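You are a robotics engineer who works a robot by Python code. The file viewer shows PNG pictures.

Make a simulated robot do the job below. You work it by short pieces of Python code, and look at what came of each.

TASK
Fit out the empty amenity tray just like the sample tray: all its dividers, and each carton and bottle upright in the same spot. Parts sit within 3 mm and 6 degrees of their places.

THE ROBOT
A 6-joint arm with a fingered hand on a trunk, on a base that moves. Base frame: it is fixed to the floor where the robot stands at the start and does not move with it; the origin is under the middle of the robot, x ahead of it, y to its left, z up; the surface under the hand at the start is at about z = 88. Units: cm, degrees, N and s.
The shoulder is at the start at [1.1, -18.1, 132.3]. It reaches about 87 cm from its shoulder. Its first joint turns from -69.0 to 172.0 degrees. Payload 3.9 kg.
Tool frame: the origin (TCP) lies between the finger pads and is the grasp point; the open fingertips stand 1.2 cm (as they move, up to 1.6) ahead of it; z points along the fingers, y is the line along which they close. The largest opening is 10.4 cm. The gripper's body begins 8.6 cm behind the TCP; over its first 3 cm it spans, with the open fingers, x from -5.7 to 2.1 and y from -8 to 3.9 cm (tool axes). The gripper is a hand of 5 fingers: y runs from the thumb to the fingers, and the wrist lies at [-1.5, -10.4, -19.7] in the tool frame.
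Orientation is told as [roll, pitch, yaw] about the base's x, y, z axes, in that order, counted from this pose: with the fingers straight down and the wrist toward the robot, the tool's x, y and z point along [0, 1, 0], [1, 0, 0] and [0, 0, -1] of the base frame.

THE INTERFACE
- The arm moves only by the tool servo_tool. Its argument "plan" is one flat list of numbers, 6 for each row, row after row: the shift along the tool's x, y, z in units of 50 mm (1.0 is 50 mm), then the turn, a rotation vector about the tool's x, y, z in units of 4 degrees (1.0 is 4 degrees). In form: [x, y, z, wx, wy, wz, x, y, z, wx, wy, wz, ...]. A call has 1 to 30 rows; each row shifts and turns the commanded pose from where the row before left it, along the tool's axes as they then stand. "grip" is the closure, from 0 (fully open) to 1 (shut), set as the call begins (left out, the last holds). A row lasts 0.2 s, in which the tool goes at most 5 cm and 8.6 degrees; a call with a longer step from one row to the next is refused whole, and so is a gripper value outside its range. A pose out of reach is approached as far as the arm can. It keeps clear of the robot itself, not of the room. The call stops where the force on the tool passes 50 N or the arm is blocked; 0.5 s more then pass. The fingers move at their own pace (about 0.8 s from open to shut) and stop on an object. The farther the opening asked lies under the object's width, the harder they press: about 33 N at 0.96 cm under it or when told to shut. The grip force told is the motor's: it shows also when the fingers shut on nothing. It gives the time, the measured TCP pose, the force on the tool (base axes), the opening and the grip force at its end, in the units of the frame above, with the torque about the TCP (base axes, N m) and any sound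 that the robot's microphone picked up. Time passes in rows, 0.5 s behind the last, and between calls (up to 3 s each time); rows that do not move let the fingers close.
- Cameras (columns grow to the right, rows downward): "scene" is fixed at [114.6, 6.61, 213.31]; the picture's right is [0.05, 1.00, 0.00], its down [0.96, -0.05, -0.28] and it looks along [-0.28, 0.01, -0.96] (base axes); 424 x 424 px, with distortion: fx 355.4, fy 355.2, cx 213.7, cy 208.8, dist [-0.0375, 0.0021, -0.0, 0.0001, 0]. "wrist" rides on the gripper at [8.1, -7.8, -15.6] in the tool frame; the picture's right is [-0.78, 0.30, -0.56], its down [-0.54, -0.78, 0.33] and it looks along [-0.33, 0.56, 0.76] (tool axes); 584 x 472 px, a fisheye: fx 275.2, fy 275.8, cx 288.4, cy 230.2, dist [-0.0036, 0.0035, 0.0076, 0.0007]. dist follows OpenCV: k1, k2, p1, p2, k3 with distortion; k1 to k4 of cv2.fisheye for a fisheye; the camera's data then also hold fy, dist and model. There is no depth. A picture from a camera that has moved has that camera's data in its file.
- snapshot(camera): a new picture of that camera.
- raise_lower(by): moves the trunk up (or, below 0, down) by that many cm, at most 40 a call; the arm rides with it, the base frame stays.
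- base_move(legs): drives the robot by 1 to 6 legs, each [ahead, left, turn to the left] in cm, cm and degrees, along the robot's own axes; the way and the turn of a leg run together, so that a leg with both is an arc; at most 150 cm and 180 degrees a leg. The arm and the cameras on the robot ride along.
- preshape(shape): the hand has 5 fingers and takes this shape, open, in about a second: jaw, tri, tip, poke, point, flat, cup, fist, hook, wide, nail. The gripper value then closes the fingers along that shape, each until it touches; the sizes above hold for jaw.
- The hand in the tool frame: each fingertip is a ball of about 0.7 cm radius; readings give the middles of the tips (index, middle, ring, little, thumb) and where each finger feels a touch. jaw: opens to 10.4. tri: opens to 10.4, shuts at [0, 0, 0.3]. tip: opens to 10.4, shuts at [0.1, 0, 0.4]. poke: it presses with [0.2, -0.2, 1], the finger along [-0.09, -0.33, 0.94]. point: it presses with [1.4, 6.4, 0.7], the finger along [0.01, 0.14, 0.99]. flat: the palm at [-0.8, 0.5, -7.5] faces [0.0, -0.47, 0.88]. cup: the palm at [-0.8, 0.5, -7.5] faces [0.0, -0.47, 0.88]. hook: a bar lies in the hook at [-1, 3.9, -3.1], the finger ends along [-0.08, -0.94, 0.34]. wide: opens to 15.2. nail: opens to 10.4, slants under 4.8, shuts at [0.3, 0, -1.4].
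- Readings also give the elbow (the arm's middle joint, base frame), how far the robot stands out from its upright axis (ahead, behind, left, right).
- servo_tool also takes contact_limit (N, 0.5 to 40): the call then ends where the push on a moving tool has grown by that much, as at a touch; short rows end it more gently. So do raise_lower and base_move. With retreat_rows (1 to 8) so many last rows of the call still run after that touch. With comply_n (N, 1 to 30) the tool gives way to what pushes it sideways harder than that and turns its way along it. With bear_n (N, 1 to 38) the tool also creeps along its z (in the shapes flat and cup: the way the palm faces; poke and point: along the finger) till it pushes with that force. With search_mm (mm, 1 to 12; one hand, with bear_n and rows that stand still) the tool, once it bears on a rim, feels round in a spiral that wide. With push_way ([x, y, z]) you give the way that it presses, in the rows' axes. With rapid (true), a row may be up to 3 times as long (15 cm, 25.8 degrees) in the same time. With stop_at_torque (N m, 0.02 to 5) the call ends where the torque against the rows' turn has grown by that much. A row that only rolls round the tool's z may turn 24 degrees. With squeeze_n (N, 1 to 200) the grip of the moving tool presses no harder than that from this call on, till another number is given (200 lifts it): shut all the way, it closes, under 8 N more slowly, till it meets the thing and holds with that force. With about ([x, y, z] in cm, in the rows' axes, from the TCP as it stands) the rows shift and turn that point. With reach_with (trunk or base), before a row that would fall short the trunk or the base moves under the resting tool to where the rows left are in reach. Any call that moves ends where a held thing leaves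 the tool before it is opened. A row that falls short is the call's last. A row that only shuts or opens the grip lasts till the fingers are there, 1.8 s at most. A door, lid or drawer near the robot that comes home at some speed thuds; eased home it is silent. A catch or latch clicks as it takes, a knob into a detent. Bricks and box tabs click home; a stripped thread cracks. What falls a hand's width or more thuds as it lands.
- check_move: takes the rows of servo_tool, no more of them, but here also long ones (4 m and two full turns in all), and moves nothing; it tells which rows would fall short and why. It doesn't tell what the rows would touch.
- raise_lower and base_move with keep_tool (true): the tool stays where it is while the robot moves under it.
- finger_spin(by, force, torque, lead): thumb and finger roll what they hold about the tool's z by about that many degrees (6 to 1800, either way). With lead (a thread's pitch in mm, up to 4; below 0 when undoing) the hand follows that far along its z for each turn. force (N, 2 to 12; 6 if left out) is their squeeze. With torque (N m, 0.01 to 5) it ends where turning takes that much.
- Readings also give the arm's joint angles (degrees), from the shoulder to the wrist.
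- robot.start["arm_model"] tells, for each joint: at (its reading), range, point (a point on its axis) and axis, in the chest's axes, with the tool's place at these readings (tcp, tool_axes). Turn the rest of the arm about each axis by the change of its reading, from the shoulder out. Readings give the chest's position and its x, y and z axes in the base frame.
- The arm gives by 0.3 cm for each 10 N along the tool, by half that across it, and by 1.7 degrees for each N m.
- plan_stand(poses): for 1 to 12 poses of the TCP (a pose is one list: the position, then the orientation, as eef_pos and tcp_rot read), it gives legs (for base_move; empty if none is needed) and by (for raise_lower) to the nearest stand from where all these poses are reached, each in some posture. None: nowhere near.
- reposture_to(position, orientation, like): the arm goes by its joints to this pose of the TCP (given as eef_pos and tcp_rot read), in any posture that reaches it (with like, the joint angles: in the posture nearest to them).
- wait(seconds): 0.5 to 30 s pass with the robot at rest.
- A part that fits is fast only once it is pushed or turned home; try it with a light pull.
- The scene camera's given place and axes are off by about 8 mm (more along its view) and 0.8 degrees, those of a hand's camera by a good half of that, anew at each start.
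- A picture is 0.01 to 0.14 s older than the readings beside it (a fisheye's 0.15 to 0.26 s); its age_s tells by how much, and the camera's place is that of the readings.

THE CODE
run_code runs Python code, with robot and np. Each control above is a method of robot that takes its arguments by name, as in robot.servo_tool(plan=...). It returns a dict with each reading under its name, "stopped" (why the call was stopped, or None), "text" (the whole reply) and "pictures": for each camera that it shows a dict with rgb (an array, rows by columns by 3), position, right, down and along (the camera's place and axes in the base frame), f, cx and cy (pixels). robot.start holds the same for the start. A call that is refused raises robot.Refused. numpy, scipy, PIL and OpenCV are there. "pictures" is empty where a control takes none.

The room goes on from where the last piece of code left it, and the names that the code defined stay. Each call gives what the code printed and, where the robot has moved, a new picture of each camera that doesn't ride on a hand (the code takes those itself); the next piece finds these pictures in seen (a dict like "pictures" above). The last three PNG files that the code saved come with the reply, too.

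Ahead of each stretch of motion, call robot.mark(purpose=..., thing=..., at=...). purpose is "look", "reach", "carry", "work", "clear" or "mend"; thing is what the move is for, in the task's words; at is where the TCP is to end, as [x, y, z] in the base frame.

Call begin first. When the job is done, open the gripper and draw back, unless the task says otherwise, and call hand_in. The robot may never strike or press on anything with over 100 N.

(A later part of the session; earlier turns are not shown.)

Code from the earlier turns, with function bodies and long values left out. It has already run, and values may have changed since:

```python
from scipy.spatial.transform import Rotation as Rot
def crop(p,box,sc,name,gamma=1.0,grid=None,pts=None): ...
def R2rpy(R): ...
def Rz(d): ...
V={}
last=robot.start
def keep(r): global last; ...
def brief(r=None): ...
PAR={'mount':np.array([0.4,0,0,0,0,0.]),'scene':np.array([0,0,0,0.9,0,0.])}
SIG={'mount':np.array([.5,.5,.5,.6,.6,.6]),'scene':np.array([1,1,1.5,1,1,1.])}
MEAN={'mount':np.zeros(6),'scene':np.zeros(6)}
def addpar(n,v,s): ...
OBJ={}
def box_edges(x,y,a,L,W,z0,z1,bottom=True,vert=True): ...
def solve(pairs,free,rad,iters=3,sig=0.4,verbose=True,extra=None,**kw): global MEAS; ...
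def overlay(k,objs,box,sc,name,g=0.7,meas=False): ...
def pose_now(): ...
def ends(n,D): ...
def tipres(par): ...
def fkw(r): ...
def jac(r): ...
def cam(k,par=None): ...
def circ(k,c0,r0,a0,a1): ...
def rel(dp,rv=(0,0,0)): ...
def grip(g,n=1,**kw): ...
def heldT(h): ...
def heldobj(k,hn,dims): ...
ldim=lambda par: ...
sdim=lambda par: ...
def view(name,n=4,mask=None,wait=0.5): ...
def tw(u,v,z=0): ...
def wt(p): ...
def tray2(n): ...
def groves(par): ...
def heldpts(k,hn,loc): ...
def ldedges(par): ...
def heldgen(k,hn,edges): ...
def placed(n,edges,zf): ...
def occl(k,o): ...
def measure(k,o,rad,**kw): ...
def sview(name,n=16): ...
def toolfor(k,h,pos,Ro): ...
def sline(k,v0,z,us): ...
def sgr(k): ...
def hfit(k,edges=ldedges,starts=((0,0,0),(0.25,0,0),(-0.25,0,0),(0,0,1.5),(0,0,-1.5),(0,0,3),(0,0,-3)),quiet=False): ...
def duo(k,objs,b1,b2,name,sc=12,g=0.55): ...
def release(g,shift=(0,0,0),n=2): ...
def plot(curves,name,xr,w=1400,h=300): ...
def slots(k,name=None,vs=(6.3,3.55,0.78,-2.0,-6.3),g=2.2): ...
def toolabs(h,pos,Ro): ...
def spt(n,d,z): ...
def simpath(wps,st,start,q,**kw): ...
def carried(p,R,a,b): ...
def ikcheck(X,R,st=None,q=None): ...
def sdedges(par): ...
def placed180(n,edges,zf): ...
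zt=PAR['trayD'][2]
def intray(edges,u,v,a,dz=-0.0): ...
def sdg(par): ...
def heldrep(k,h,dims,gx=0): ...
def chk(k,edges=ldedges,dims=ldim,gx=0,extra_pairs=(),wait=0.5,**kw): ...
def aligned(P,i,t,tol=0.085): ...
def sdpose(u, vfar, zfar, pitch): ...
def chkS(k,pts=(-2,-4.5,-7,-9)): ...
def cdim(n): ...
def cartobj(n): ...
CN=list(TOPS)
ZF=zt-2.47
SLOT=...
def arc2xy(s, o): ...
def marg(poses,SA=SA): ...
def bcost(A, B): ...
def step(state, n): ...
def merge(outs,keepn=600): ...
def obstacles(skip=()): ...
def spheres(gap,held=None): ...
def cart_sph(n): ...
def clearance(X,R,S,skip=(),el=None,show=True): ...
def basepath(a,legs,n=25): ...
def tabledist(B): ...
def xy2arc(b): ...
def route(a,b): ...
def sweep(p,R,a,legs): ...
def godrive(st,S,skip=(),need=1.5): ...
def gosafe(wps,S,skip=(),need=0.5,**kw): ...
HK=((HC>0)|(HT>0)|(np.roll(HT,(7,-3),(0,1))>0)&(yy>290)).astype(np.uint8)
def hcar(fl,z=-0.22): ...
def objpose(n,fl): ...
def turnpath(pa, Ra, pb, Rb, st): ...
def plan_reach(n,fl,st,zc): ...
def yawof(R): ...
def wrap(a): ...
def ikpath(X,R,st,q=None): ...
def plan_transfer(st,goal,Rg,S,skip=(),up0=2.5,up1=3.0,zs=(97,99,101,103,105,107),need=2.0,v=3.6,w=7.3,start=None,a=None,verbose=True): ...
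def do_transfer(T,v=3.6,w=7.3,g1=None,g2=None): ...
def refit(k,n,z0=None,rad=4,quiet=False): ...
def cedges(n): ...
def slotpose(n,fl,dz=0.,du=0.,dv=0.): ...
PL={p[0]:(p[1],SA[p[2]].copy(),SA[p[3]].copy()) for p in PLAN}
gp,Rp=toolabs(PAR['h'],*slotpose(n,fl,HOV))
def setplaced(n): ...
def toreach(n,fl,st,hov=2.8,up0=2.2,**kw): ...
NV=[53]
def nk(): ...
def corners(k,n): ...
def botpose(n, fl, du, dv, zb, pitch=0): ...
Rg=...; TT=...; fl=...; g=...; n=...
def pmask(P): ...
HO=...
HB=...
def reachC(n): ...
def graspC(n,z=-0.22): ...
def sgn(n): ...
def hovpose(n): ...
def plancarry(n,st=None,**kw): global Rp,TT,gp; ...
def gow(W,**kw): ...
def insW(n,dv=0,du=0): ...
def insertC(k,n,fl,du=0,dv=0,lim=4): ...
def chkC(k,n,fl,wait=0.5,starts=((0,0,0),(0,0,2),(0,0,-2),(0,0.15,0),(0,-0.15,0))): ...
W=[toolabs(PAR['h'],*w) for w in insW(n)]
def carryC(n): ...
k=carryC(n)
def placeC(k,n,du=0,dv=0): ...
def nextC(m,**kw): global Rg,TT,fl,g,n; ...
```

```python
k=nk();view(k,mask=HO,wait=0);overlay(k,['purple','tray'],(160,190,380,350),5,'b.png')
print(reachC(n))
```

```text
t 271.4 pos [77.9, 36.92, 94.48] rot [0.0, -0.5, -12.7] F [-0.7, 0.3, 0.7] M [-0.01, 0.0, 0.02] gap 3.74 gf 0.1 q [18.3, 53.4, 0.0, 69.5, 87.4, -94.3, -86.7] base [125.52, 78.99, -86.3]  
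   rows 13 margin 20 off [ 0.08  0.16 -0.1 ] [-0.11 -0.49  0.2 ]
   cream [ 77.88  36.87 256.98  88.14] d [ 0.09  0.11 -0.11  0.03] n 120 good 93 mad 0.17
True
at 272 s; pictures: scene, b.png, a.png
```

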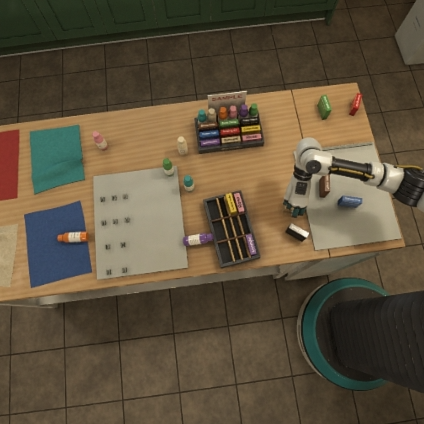

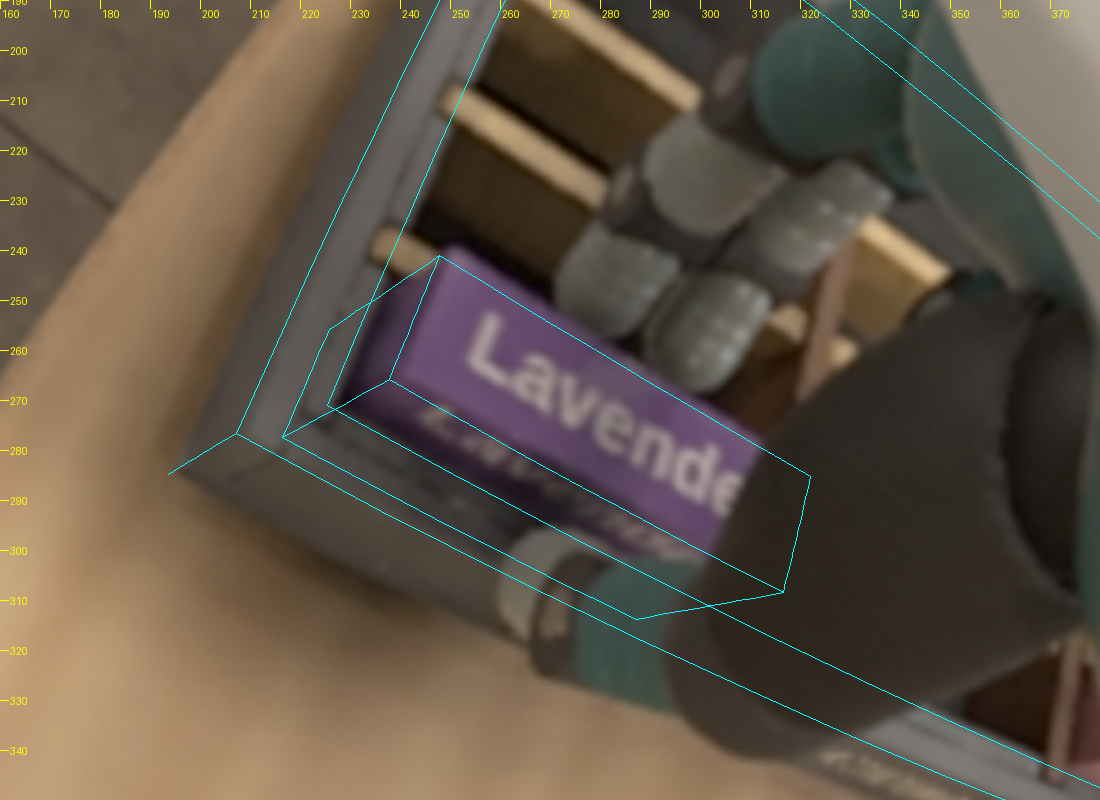

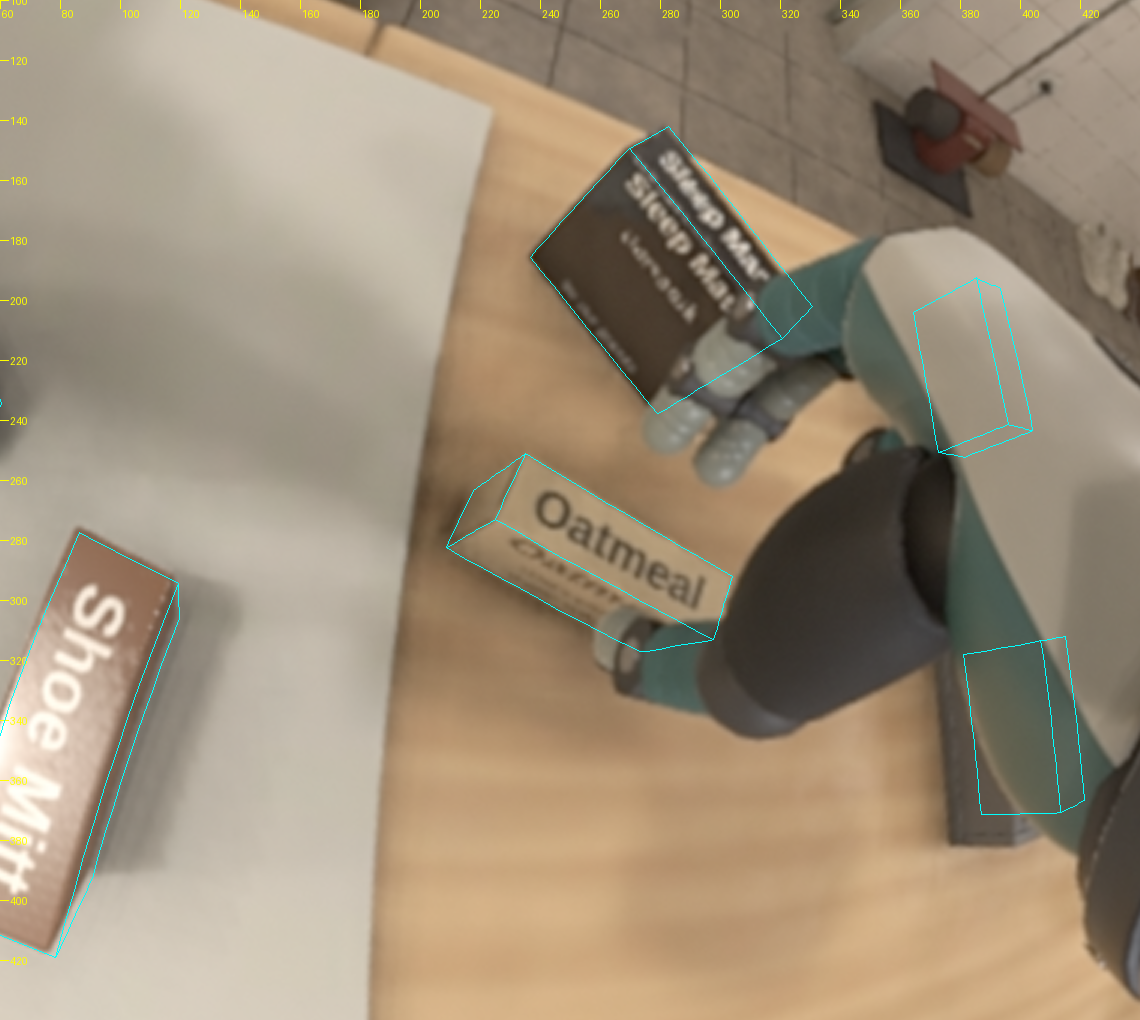

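```python
g,Rg=toolabs(hcar(fl),*objpose(n,fl));cl=clearance(g[None],Rg[None],spheres(3.8),(n,));assert cl>1
graspC(n,-0.15)
plancarry(n)
```

```text
clear [(1.8, 'black', 0, 5), (2.4, 'table', 0, 9), (3.8, 'mat2', 0, 9)]
t 273.6 pos [77.86, 36.74, 91.86] rot [-0.1, -0.1, -12.9] F [0.1, -0.2, 0.6] M [-0.01, -0.02, -0.03] gap 3.74 gf 0.0 q [19.9, 50.0, 0.0, 65.0, 83.0, -93.8, -90.2] base [125.52, 78.99, -86.3]  
   rows 5 margin 21 off [-0.05 -0.13 -0.02] [-0.12 -0.08  0.12]
   cream [ 77.84  36.84 257.35  88.17] d [-0.04 -0.04  0.37  0.03] n 126 good 103 mad 0.24
top centre in tool [ 0.08 -0.03 -0.18]
t 275.4 pos [77.84, 36.75, 91.88] rot [-0.1, -0.1, -12.9] F [0.1, -1.1, -0.2] M [-0.01, -0.02, 0.0] gap 1.5 gf 10.4 q [19.9, 50.0, 0.0, 65.0, 83.1, -93.8, -90.2] base [125.52, 78.99, -86.3]  
   tips [[0.87, 1.51, 0.46], [-0.8, 1.46, 0.38], [-2.56, -0.69, -5.73], [-3.62, -0.79, -6.36], [0.14, -1.56, 0.25]] ['touch: [[0.88, 0.93, 0.4], [-0.76, 0.85, 0.36], -, -, [-0.03, -1.1, 0.28]]']
w70 h [ 0.08 -0.14 -0.22 -0.55  0.43  1.04] n 111 mad 0.16 [862, 864, 860, 862, 859, 862, 855]
   transfer z,t,fw,margin,clear,rows (101, 0.5, 0, 18, 2.2, 0, 14) legs []
[(array([77.9, 36.7, 99.5]), array([ -0.,  -0., -13.])), (array([ 80.5,  27.6, 101. ]), array([  0.,   0., -45.])), (array([83.2, 18.5, 99.5]), array([ -5.,   1., -77.])), (array([83.2, 18.5, 96.1]), array([ -5.,   1., -77.]))]
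at 276 s; pictures: scene, b.png
```

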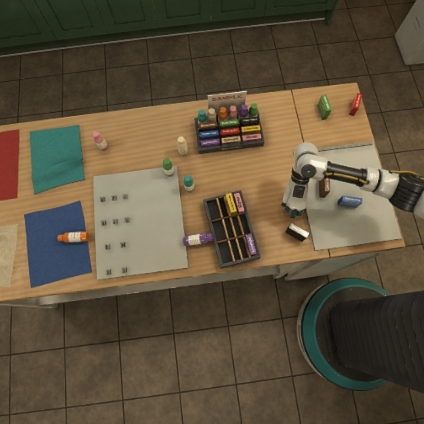

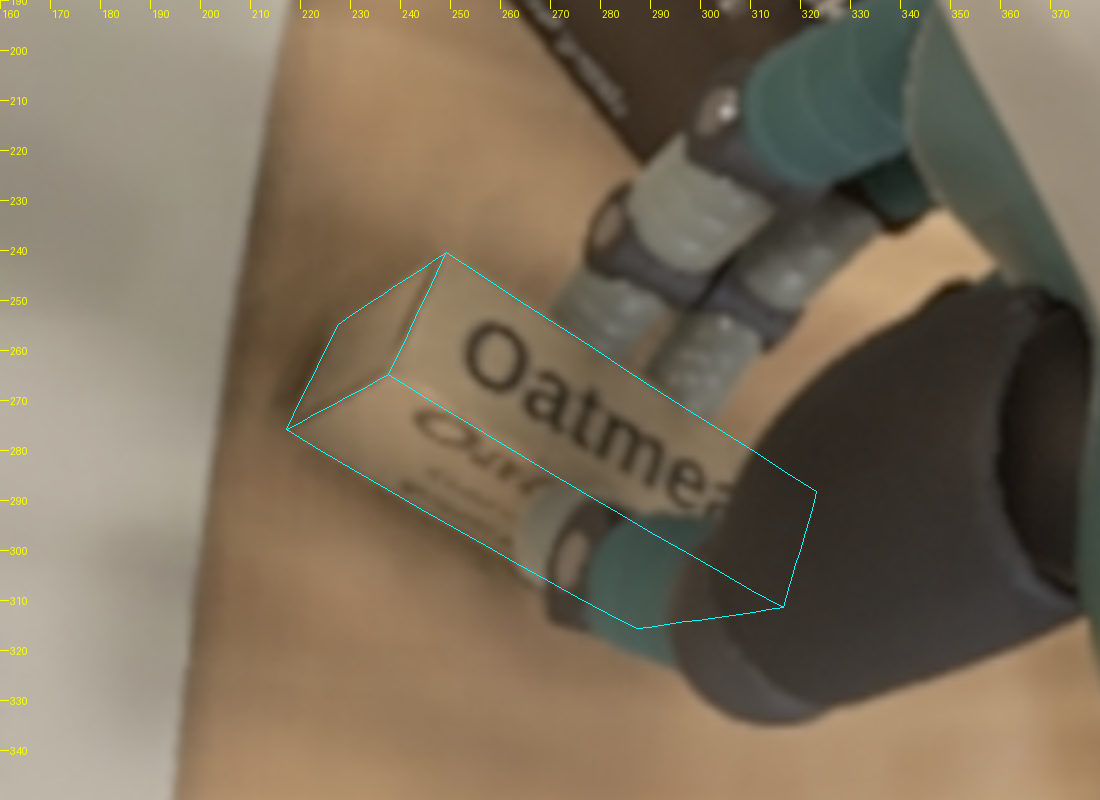

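```python
k=carryC(n)
def free6(n):
    def f(par):
        p=par['P_'+n];L,W,H=cdim(n)(par);E,N=box_edges(0,0,0,L,W,-H,0);Ro=Rz(par['tray'][2])@Rot.from_rotvec(np.radians(p[3:])).as_matrix()
        E=E[:8].copy();N=N[:8];f_=(ZF+H-zt-0.1)/H
        E[4:,1]=E[4:,0]+f_*(E[4:,1]-E[4:,0])
        return E@Ro.T+tw(SLOT[n][0]+p[0],SLOT[n][1]+p[1],0)+[0,0,ZF+H+p[2]],N@Ro.T
    return f
for m in CN: addpar('P_'+m,np.zeros(6),[.3,.3,.4,3,3,3]);OBJ['P_'+m]=free6(m)
SIG['v_w67'][:]=[.15,.15,.1,.1,.1,.3];V['w67']['occ']=occl('w67','purple')
solve([('w67','tray')],['v_w67'],2,step=3)
V['w67'].pop('occ');oc=V[k]['occ'];V[k]['occ']=occl(k,'h'+k)|HK
solve([(k,'P_purple'),('w67','P_purple')],['P_purple'],3,step=2);solve([(k,'P_purple'),('w67','P_purple')],['P_purple'],1.5,step=2)
overlay(k,['P_purple','tray'],(120,170,260,290),8,'b.png',meas=True)
```

```text
t 279.2 pos [83.13, 18.53, 95.98] rot [-5.7, 1.1, -77.3] F [-0.7, 0.3, -0.2] M [0.01, -0.04, 0.0] gap 1.39 gf 9.8 q [32.7, 28.9, 0.0, 69.2, 31.8, -68.3, -21.6] base [125.52, 78.99, -86.3]  
   rows 14 margin 18 off [-0.02  0.06 -0.14] [0.38 0.37 0.13]
w71 h [ 0.13 -0.16 -0.3   1.21  0.26  0.12] n 119 mad 0.17 [913, 904, 913, 910, 913]
  view [ 0.05 -0.09  0.02 -0.02  0.01  0.02] 415 mad 0.23 F [0.11, 0.25, -0.37]
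  top [ 0.29 -0.07 96.24] bottom [-0.08  0.08 92.38] tilt about u,v / yaw [2.3 5.5 1. ]
   [[3.34, 1.13, 92.09], [3.37, -0.84, 92.01]]
   [[-3.54, 1.0, 92.75], [-3.51, -0.97, 92.67]]
n 151 mad px 0.11
n 213 mad px 0.19
  P_purple [-0.02 -0.03  0.17 -3.24  2.35 -2.02] +- [0.01 0.02 0.04 0.72 0.67 0.3 ]
n 212 mad px 0.20
  P_purple [-0.02 -0.03  0.17 -3.14  2.38 -2.01] +- [0.01 0.02 0.04 0.71 0.66 0.3 ]
at 280 s; pictures: scene, a.png, b.png
```

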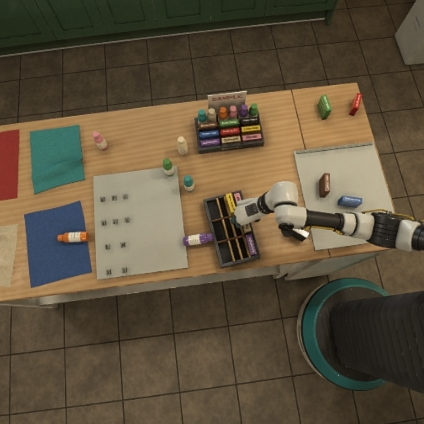

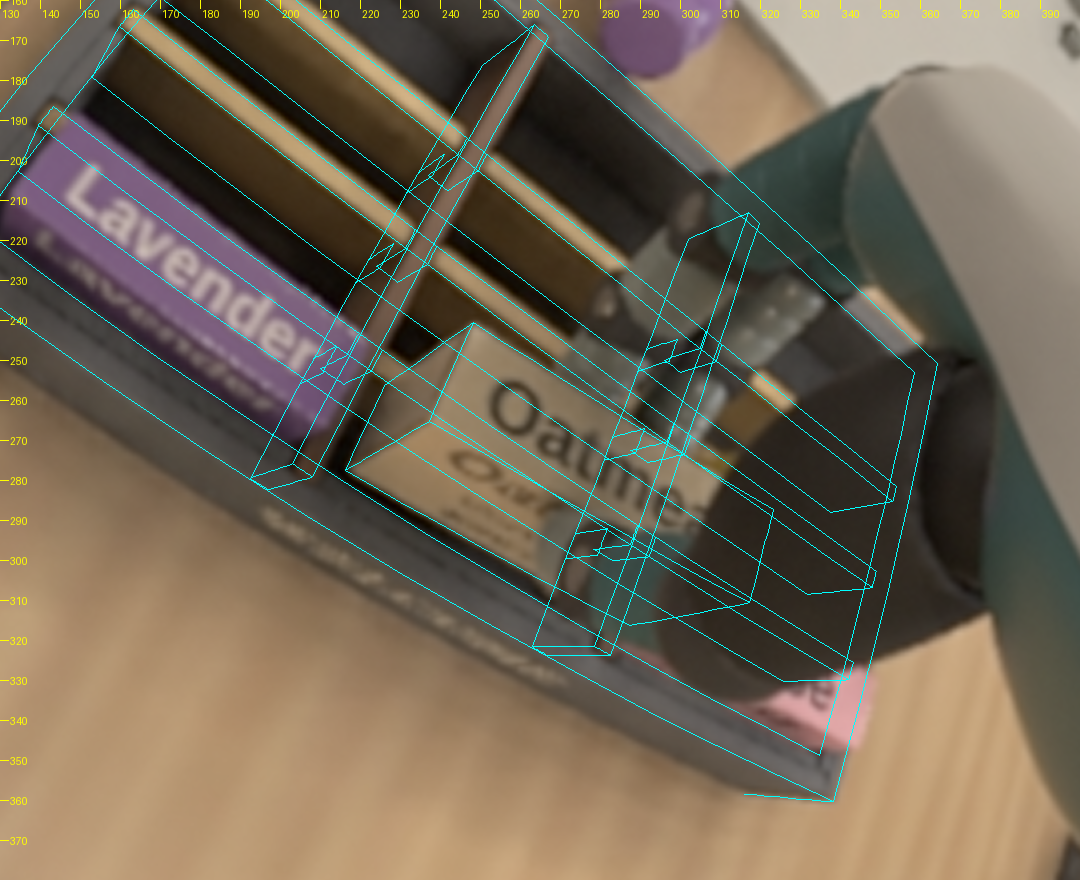

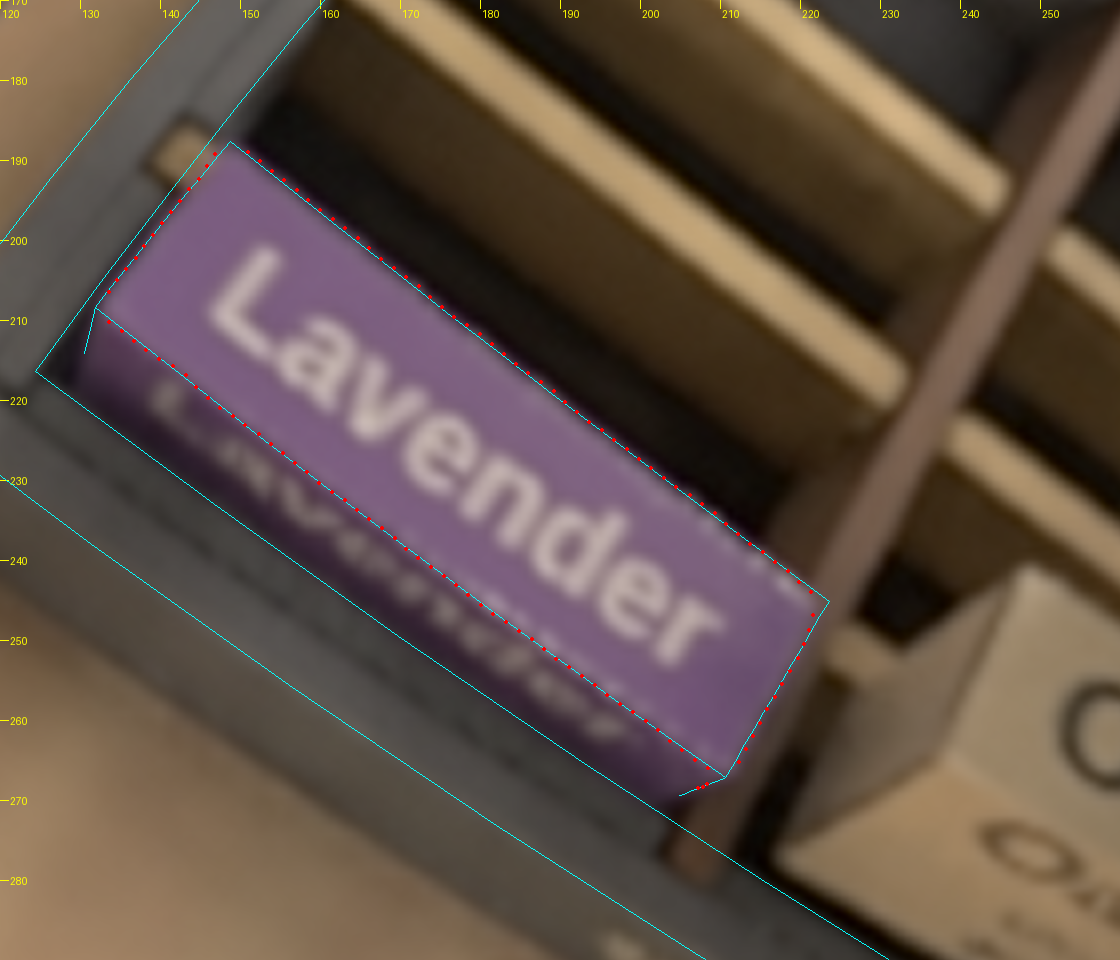

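```python
V[k]['occ']=oc
if placeC(k,n): 
    k=nk();view(k,mask=HO,wait=0);overlay(k,['purple','cream','tray'],(120,170,380,350),4,'b.png')
    nextC('red')
```

```text
t 282.6 pos [82.88, 18.34, 92.91] rot [-0.2, -1.4, -78.6] F [-1.5, -0.3, 1.2] M [0.03, 0.01, -0.03] gap 1.44 gf 9.9 q [33.0, 29.9, 0.0, 62.0, 39.5, -62.2, -24.2] base [125.52, 78.99, -86.3] STOP stopped in row 10: the force on the tool changed by as much as was asked; the commanded pose now lies on the row's line, as far along as the tool got
   margin 39 off [ 0.01 -0.14  0.34]
w72 h [ 0.16 -0.21 -0.33 -2.25  2.17 -0.33] n 101 mad 0.25 [623, 627, 681, 680, 617]
  view [-0.   -0.01 -0.02  0.02  0.04 -0.01] 430 mad 0.20 F [-0.46, -0.56, 0.78]
  top [-0.05  0.03 93.2 ] bottom [ 0.07 -0.22 89.32] tilt about u,v / yaw [-3.7 -1.9  0.3]
   [[3.52, 0.79, 89.37], [3.53, -1.18, 89.5]]
   [[-3.38, 0.74, 89.15], [-3.37, -1.22, 89.27]]
t 284.6 pos [82.95, 18.39, 92.76] rot [-0.2, -1.5, -78.5] F [0.0, 0.2, 0.5] M [-0.01, 0.03, 0.01] gap 2.83 gf 0.1 q [32.7, 30.0, 0.0, 62.4, 39.6, -62.2, -24.1] base [125.52, 78.99, -86.3]  
   touch None
   transfer z,t,fw,margin,clear,rows (99, 0.6, 0, 29, 2.5, 7, 5) legs [[-17.0, -3.0, -6.0], [-7.0, -15.0, -6.0]]
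[(array([82.9, 18.4, 97.5]), array([ -0.,  -1., -78.])), (array([70.8, 23.6, 99. ]), array([  0.,   0., -92.])), (array([36.4, 66.2, 97.5]), array([   0.,    0., -112.])), (array([36.4, 66.2, 96.1]), array([   0.,    0., -112.]))]
at 285 s; pictures: scene, a.png, b.png
```

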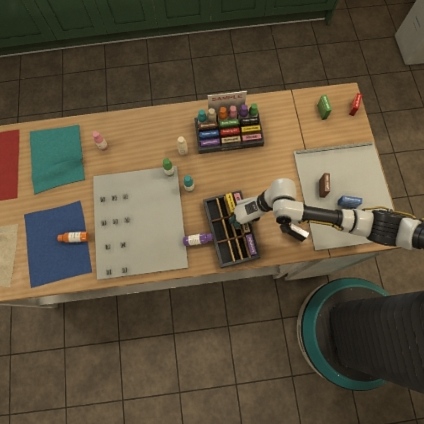

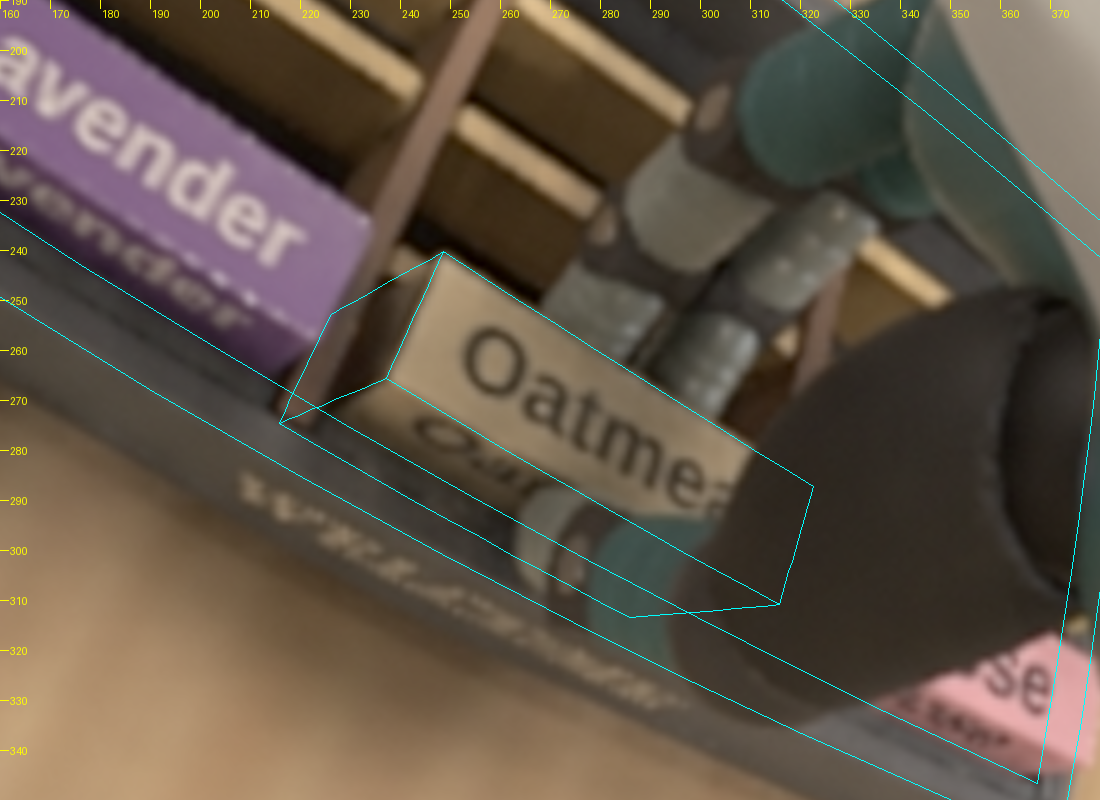

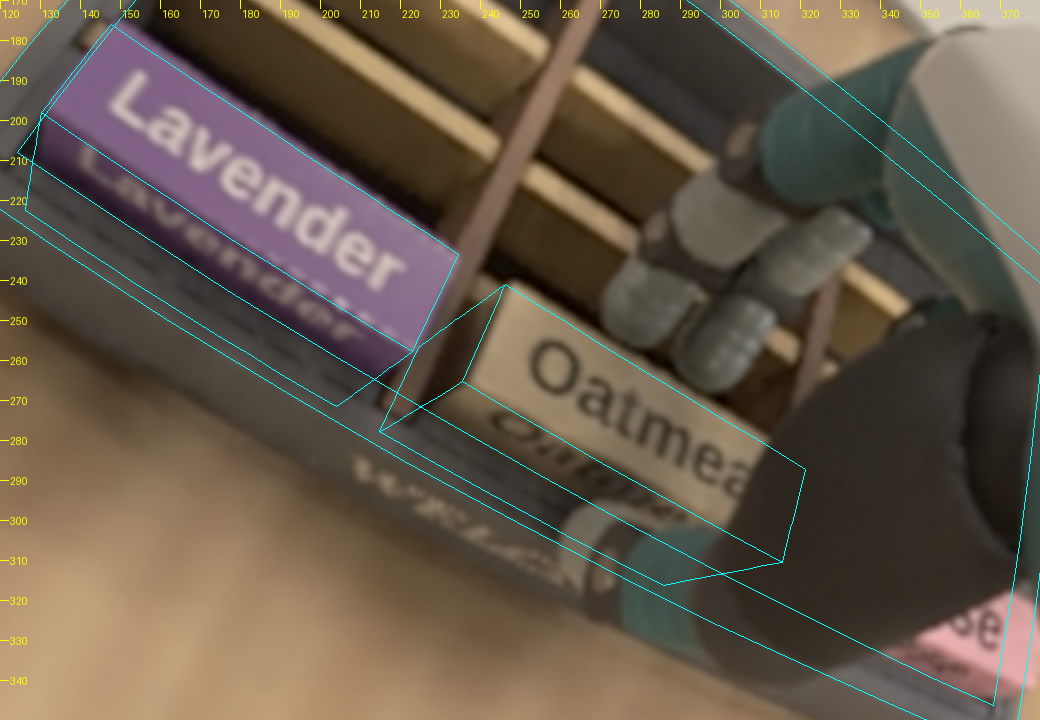

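```python
print(reachC(n))
```

```text
t 286.5 pos [70.83, 23.64, 99.11] rot [0.3, 0.0, -91.6] F [0.0, 0.1, -0.9] M [-0.02, 0.0, 0.01] gap 2.83 gf 0.0 q [27.6, 46.1, 0.0, 67.9, 47.8, -65.0, -11.6] base [125.52, 78.99, -86.3]  
   rows 7 margin 34 off [0.01 0.03 0.11] [-0.01 -0.3  -0.08]
t 290.1 pos [43.39, 61.09, 99.02] rot [0.3, 0.1, -103.3] F [-0.4, 0.2, -0.1] M [-0.01, 0.01, -0.03] gap 2.82 gf 0.0 q [27.8, 46.0, 0.0, 67.5, 47.8, -65.0, -11.9] base [108.13, 104.36, -98.1]  
t 291.5 pos [36.23, 66.09, 95.95] rot [-0.1, -0.1, -111.9] F [0.1, 0.3, 0.1] M [0.01, -0.01, 0.01] gap 3.7 gf 0.0 q [27.3, 50.1, 0.0, 55.4, 51.3, -56.8, -14.4] base [108.13, 104.36, -98.1]  
   rows 5 margin 29 off [-0.12 -0.13 -0.15] [-0.06  0.13  0.02]
   red [ 36.14  66.34 -22.55  88.03] d [-0.23  0.1  -0.64 -0.24] n 130 good 120 mad 0.19
True
at 292 s; pictures: scene, a.png
```

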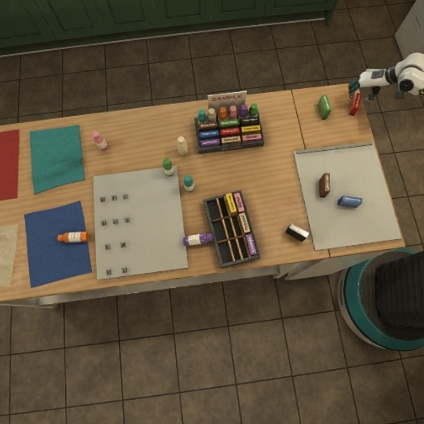

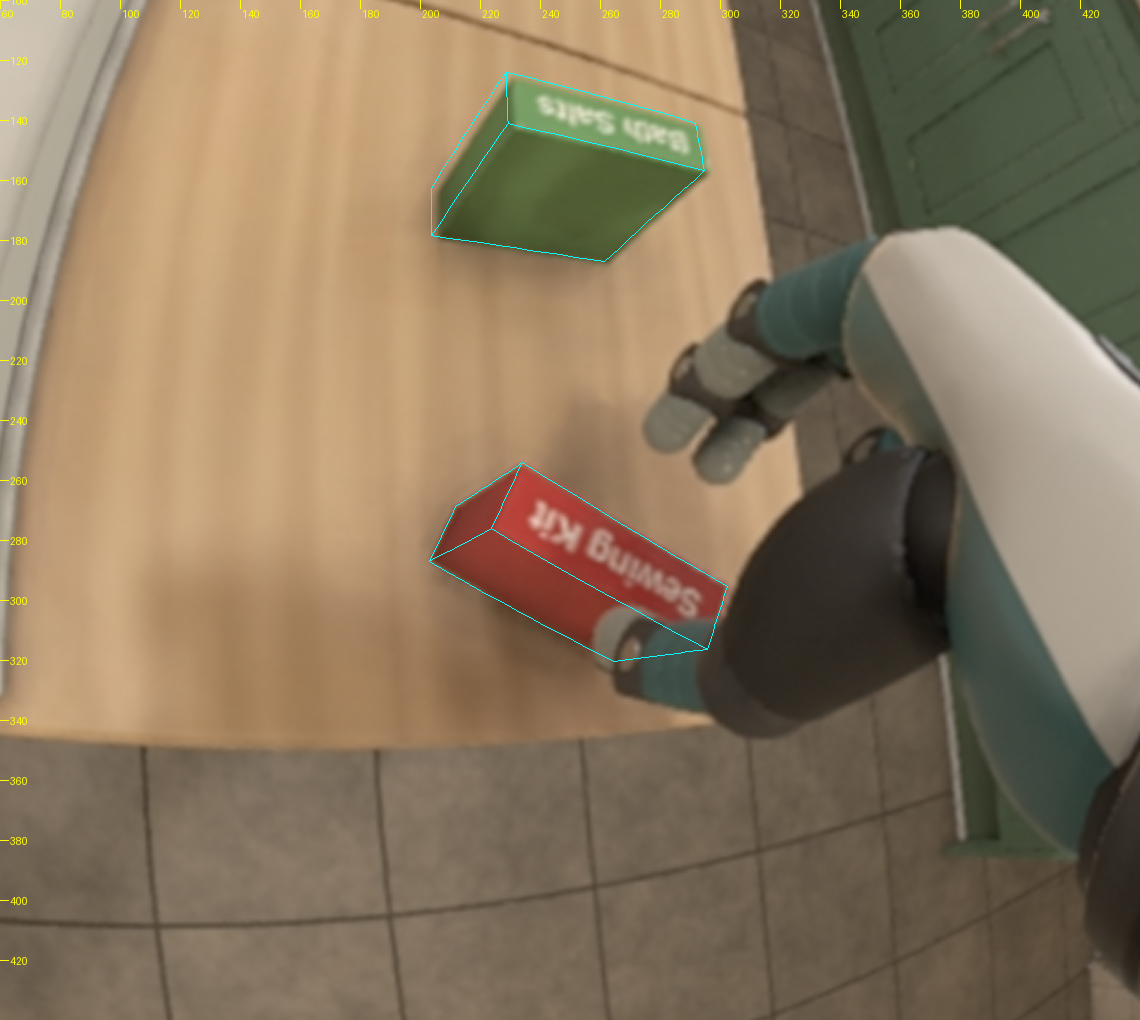

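```python
PAR[n][3]=88.12;refit('w%d'%NV[0],n,rad=2)
graspC(n,-0.14)
plancarry(n)
W=[toolabs(PAR['h'],*w) for w in insW(n)];print(ikpath(np.array([x for x,r in W]),np.array([r for x,r in W]),TT[5])[1].round(0))
```

```text
red [ 36.1   66.31 -22.47  87.94] d [-0.04 -0.03  0.08 -0.18] n 130 good 127 mad 0.16
t 293.8 pos [36.18, 66.35, 93.04] rot [0.2, -0.4, -112.3] F [-0.1, 0.8, 0.9] M [-0.02, 0.01, 0.0] gap 3.7 gf 0.0 q [29.2, 47.8, 0.0, 49.0, 51.4, -53.1, -18.5] base [108.13, 104.36, -98.1]  
   rows 5 margin 24 off [ 0.09  0.07 -0.01] [-0.45 -0.03  0.18]
   red [ 36.18  66.38 -22.29  87.86] d [ 0.08  0.06  0.19 -0.08] n 135 good 126 mad 0.16
top centre in tool [-0.05 -0.03 -0.09]
t 295.6 pos [36.16, 66.37, 93.03] rot [0.2, -0.1, -112.4] F [0.0, -0.6, 0.7] M [0.02, 0.0, -0.04] gap 1.58 gf 9.9 q [29.2, 47.8, 0.0, 49.0, 51.4, -53.1, -18.5] base [108.13, 104.36, -98.1]  
   tips [[0.91, 1.46, 0.45], [-0.94, 1.3, 0.37], [-2.48, -0.74, -5.8], [-3.59, -0.88, -6.42], [-0.01, -1.71, 0.28]] ['touch: [[0.9, 0.87, 0.39], [-0.88, 0.86, 0.44], -, -, [0.0, -1.08, 0.29]]']
w76 h [-0.08 -0.01 -0.04  0.69  0.28  0.87] n 119 mad 0.15 [990, 990, 990, 990, 990, 990, 990]
   transfer z,t,fw,margin,clear,rows (103, 0.3, 0, 14, 2.5, 8, 11) legs [[51.0, 107.0, -72.0]]
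[(array([ 36.2,  66.3, 101.5]), array([   0.,   -0., -112.])), (array([ 47.4,  61.1, 103. ]), array([   0.,    0., -134.])), (array([ 83.2,  15.8, 101.5]), array([ -5.,  -1., 103.])), (array([83.2, 15.8, 97.6]), array([ -5.,  -1., 103.]))]
[13. 12. 12. 12. 13. 15. 16. 16. 16. 16.]
at 296 s; pictures: scene, b.png
```

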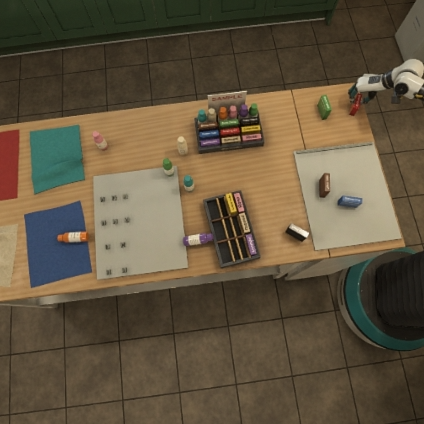

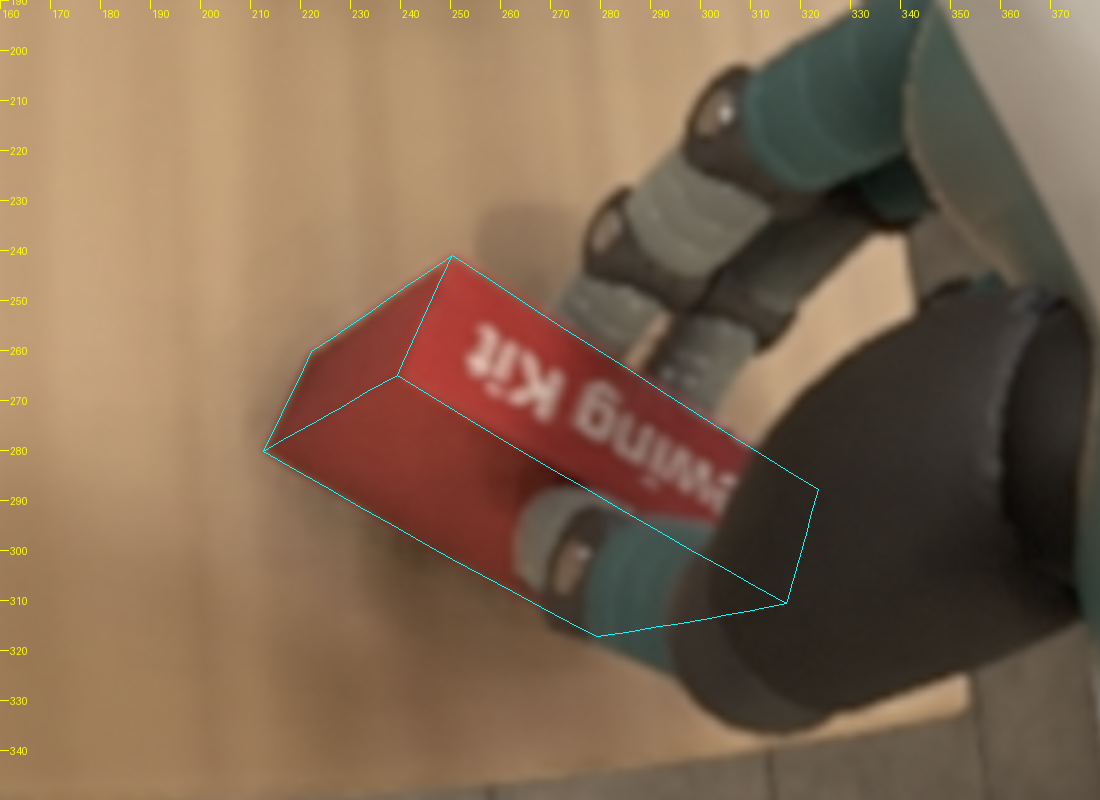

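```python
def touchres(rd,n):
    T=rd.get('touch') or [];pts=[(np.array(t),1 if i<4 else -1) for i,t in enumerate(T) if t is not None and i in(0,1,4)]
    def f(par):
        t,R=heldT(par['h']);W=cdim(n)(par)[1];o=[]
        for p,s in pts: o.append((-(R.T@(p-t))[1]-s*W/2)/(0.09 if s>0 else 0.06))
        return np.array(o)
    return f
def hfitC(k,n,starts=((0,0,0),(0,0,2),(0,0,-2),(0,0.15,0),(0,-0.15,0))):
    OBJ['h'+k]=heldgen(k,'h',cedges(n));h0=PAR['h'].copy();bs=[];ex=touchres(V[k]['rd'],n)
    for dx,dy,da in starts:
        PAR['h']=h0+[dx,dy,0,0,0,da]
        solve([(k,'h'+k)],['h'],3,iters=2,step=3,endm=1.5,verbose=False,extra=ex);r=solve([(k,'h'+k)],['h'],1.2,iters=2,step=2,endm=1.5,verbose=False,extra=ex)[k,'h'+k];m=MEAS[k,'h'+k]
        bs.append(((np.exp(-(r/0.4)**2)*np.minimum(m[:,6],12)).sum(),PAR['h'].copy(),len(r),np.median(np.abs(r))))
    b=max(bs,key=lambda b:b[0]);PAR['h']=b[1];print(k,'h',PAR['h'].round(2),'n',b[2],'mad %.2f'%b[3],[int(x[0]) for x in bs],'touch res',ex(PAR).round(1))
Z0={'red':88.15,'green':88.15,'black':88.15,'blue':88.9,'brown':88.9}
def zprior(n): return float(pose_now()[0][2]-Z0[n]-cdim(n)(PAR)[2])
HZ=zprior(n);print(HZ)
k='w%d'%NV[0];MEAN['h']=PAR['h'].copy();MEAN['h'][2]=HZ+0.05;SIG['h']=np.array([.3,.3,.04,3,3,3]);hfitC(k,n)
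overlay(k,['h'+k],(190,210,330,340),8,'a.png',meas=True)
```

```text
-0.38899781079510376
w76 h [-0.01 -0.14 -0.29  0.15  0.1   0.99] n 117 mad 0.18 [871, 871, 871, 871, 871] touch res [0.2 1.  0.8]
at 296 s; pictures: a.png
```

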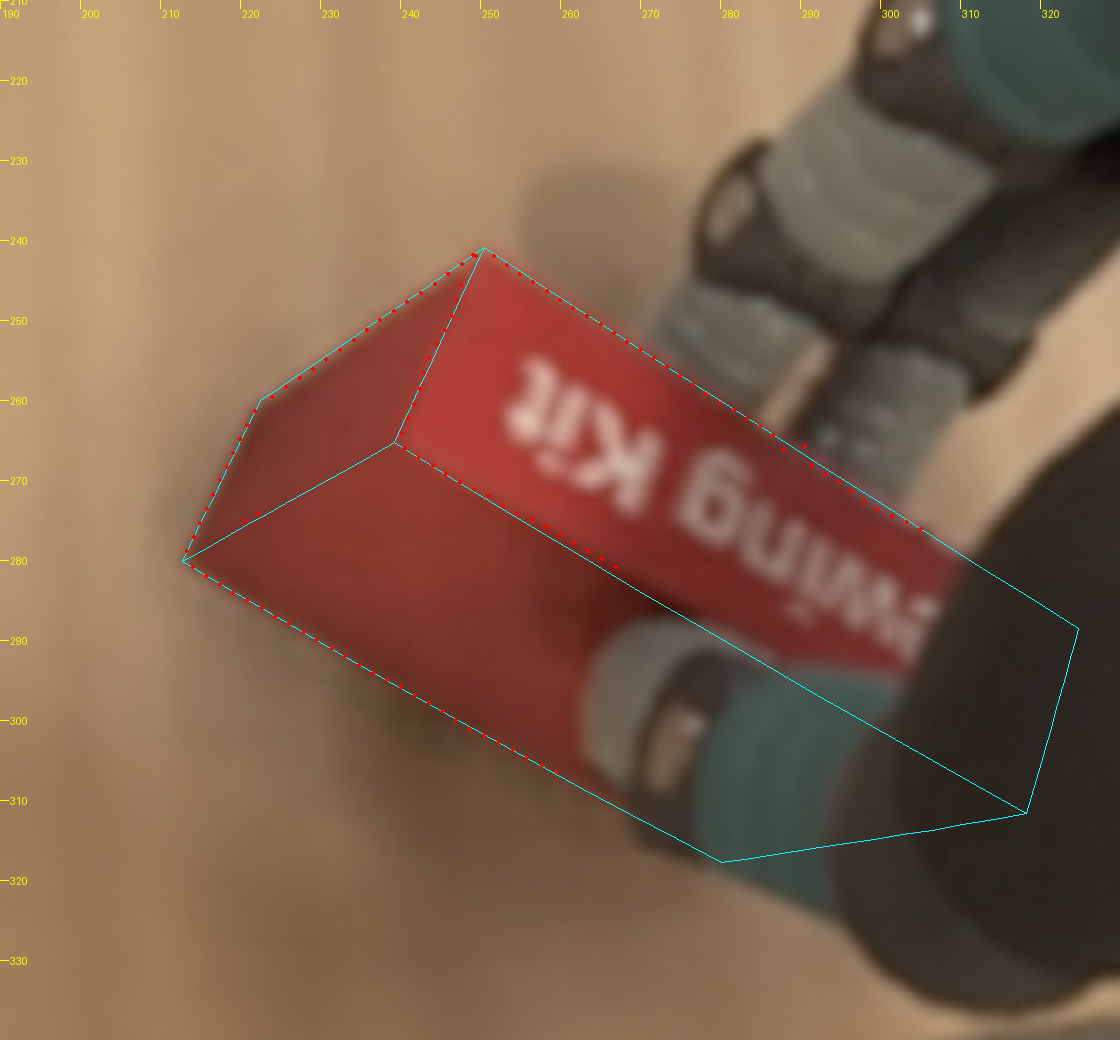

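```python
HZ=-0.29
def chkC(k,n,fl,wait=0.5,zs=0.04,starts=((0,0,0),(0,0,2),(0,0,-2),(0,0.15,0),(0,-0.15,0))):
    view(k,mask=HB,wait=wait);MEAN['h']=PAR['h'].copy();MEAN['h'][2]=HZ;SIG['h']=np.array([.2,.15,zs,3,4,3]);hfitC(k,n,starts);V[k]['occ']=occl(k,'h'+k)|HK
    for m in CN:
        if m!=n and np.abs(wt(np.r_[PAR[m][:2],0])[:2]).max()<11: V[k]['occ']|=occl(k,m)
    SIG['v_'+k][:]=[.15,.15,.1,.1,.1,.3]
    res=solve([(k,'tray')],['v_'+k],2,iters=3,step=3,endm=1.5,verbose=False);r=res[k,'tray'];print('  view',PAR['v_'+k].round(2),len(r),'mad %.2f'%np.median(np.abs(r)),'F',last.get('mean force'))
    t,Rl=heldT(PAR['h']);c=cam(k);Rw=c['R']@Rl;H=cdim(n)(PAR)[2];top=c['tcp']+c['R']@t;bot=top-H*Rw[:,2]
    e=np.degrees(Rot.from_matrix(Rz(PAR['tray'][2]).T@Rw@Rz(180+fl).T).as_rotvec())
    o=np.r_[SLOT[n],0];print('  top',(wt(top)-o).round(2),'bottom',(wt(bot)-o).round(2),'tilt about u,v / yaw',e.round(1));corners(k,n)
    return wt(bot)-o,e
plancarry(n)
k=carryC(n)
```

```text
transfer z,t,fw,margin,clear,rows (103, 0.3, 0, 14, 2.5, 8, 11) legs [[51.0, 107.0, -72.0]]
[(array([ 36.2,  66.3, 101.5]), array([   0.,   -0., -112.])), (array([ 47.4,  61.1, 103. ]), array([   0.,    0., -134.])), (array([ 83.2,  15.9, 101.5]), array([ -5.,  -0., 103.])), (array([83.2, 15.9, 97.4]), array([ -5.,  -0., 103.]))]
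t 298.3 pos [47.36, 61.14, 103.03] rot [0.0, -0.1, -134.4] F [-0.6, -0.9, -0.1] M [0.02, 0.05, 0.01] gap 1.48 gf 10.2 q [23.2, 40.2, 0.0, 85.7, 19.2, -78.2, 32.0] base [108.13, 104.36, -98.1]  
   rows 8 margin 26 off [0.01 0.03 0.03] [-0.07  0.07 -0.12]
t 304.5 pos [87.12, 44.06, 103.12] rot [0.0, 0.0, 154.3] F [0.0, 0.0, 0.2] M [0.0, -0.03, 0.01] gap 1.5 gf 9.7 q [23.2, 40.3, 0.0, 85.5, 19.4, -78.1, 31.8] base [147.46, 0.41, -169.2]  
t 307.3 pos [83.04, 15.71, 97.46] rot [-5.1, -0.1, 102.8] F [0.1, -0.1, 0.6] M [0.02, 0.0, -0.01] gap 1.5 gf 9.8 q [54.1, -6.2, 0.0, 32.7, -40.7, -93.5, 91.3] base [147.46, 0.42, -169.2]  
   rows 11 margin 11 off [-0.2  -0.21  0.05] [0.04 0.01 0.22]
w77 h [ 0.   -0.11 -0.26  3.03  0.64  0.91] n 127 mad 0.28 [746, 734, 744, 725, 792] touch res [0.  0.7 1.1]
  view [ 0.1  -0.09 -0.04  0.02  0.    0.09] 436 mad 0.13 F [0.08, -0.22, 0.06]
  top [-0.41 -0.23 97.58] bottom [ 0.   -0.48 92.35] tilt about u,v / yaw [-2.8 -4.5  0.3]
   [[-3.44, -1.49, 92.12], [-3.45, 0.48, 92.03]]
   [[3.45, -1.44, 92.67], [3.44, 0.53, 92.57]]
at 308 s; pictures: scene, a.png
```

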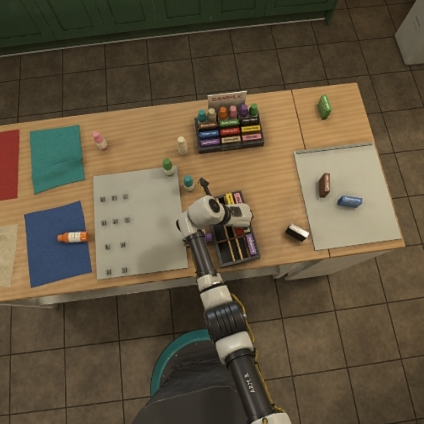

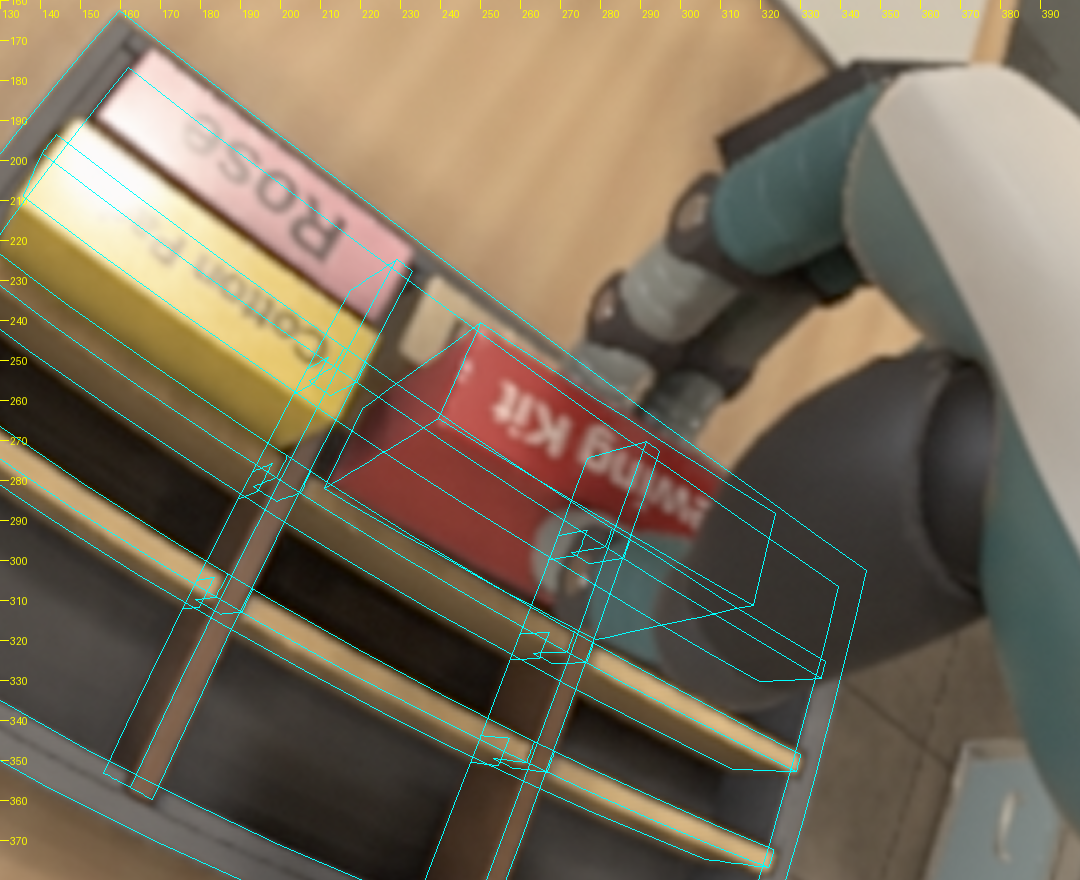

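```python
solve([(k,'h'+k)],['h'],1.2,iters=1,step=2,endm=1.5,verbose=False,extra=touchres(V[k]['rd'],n))
overlay(k,['h'+k],(195,225,315,325),10,'a.png',meas=True,g=0.55)
crop(V[k],(195,225,315,325),10,'b.png',0.55,10)
```

```text
at 308 s; pictures: a.png, b.png
```

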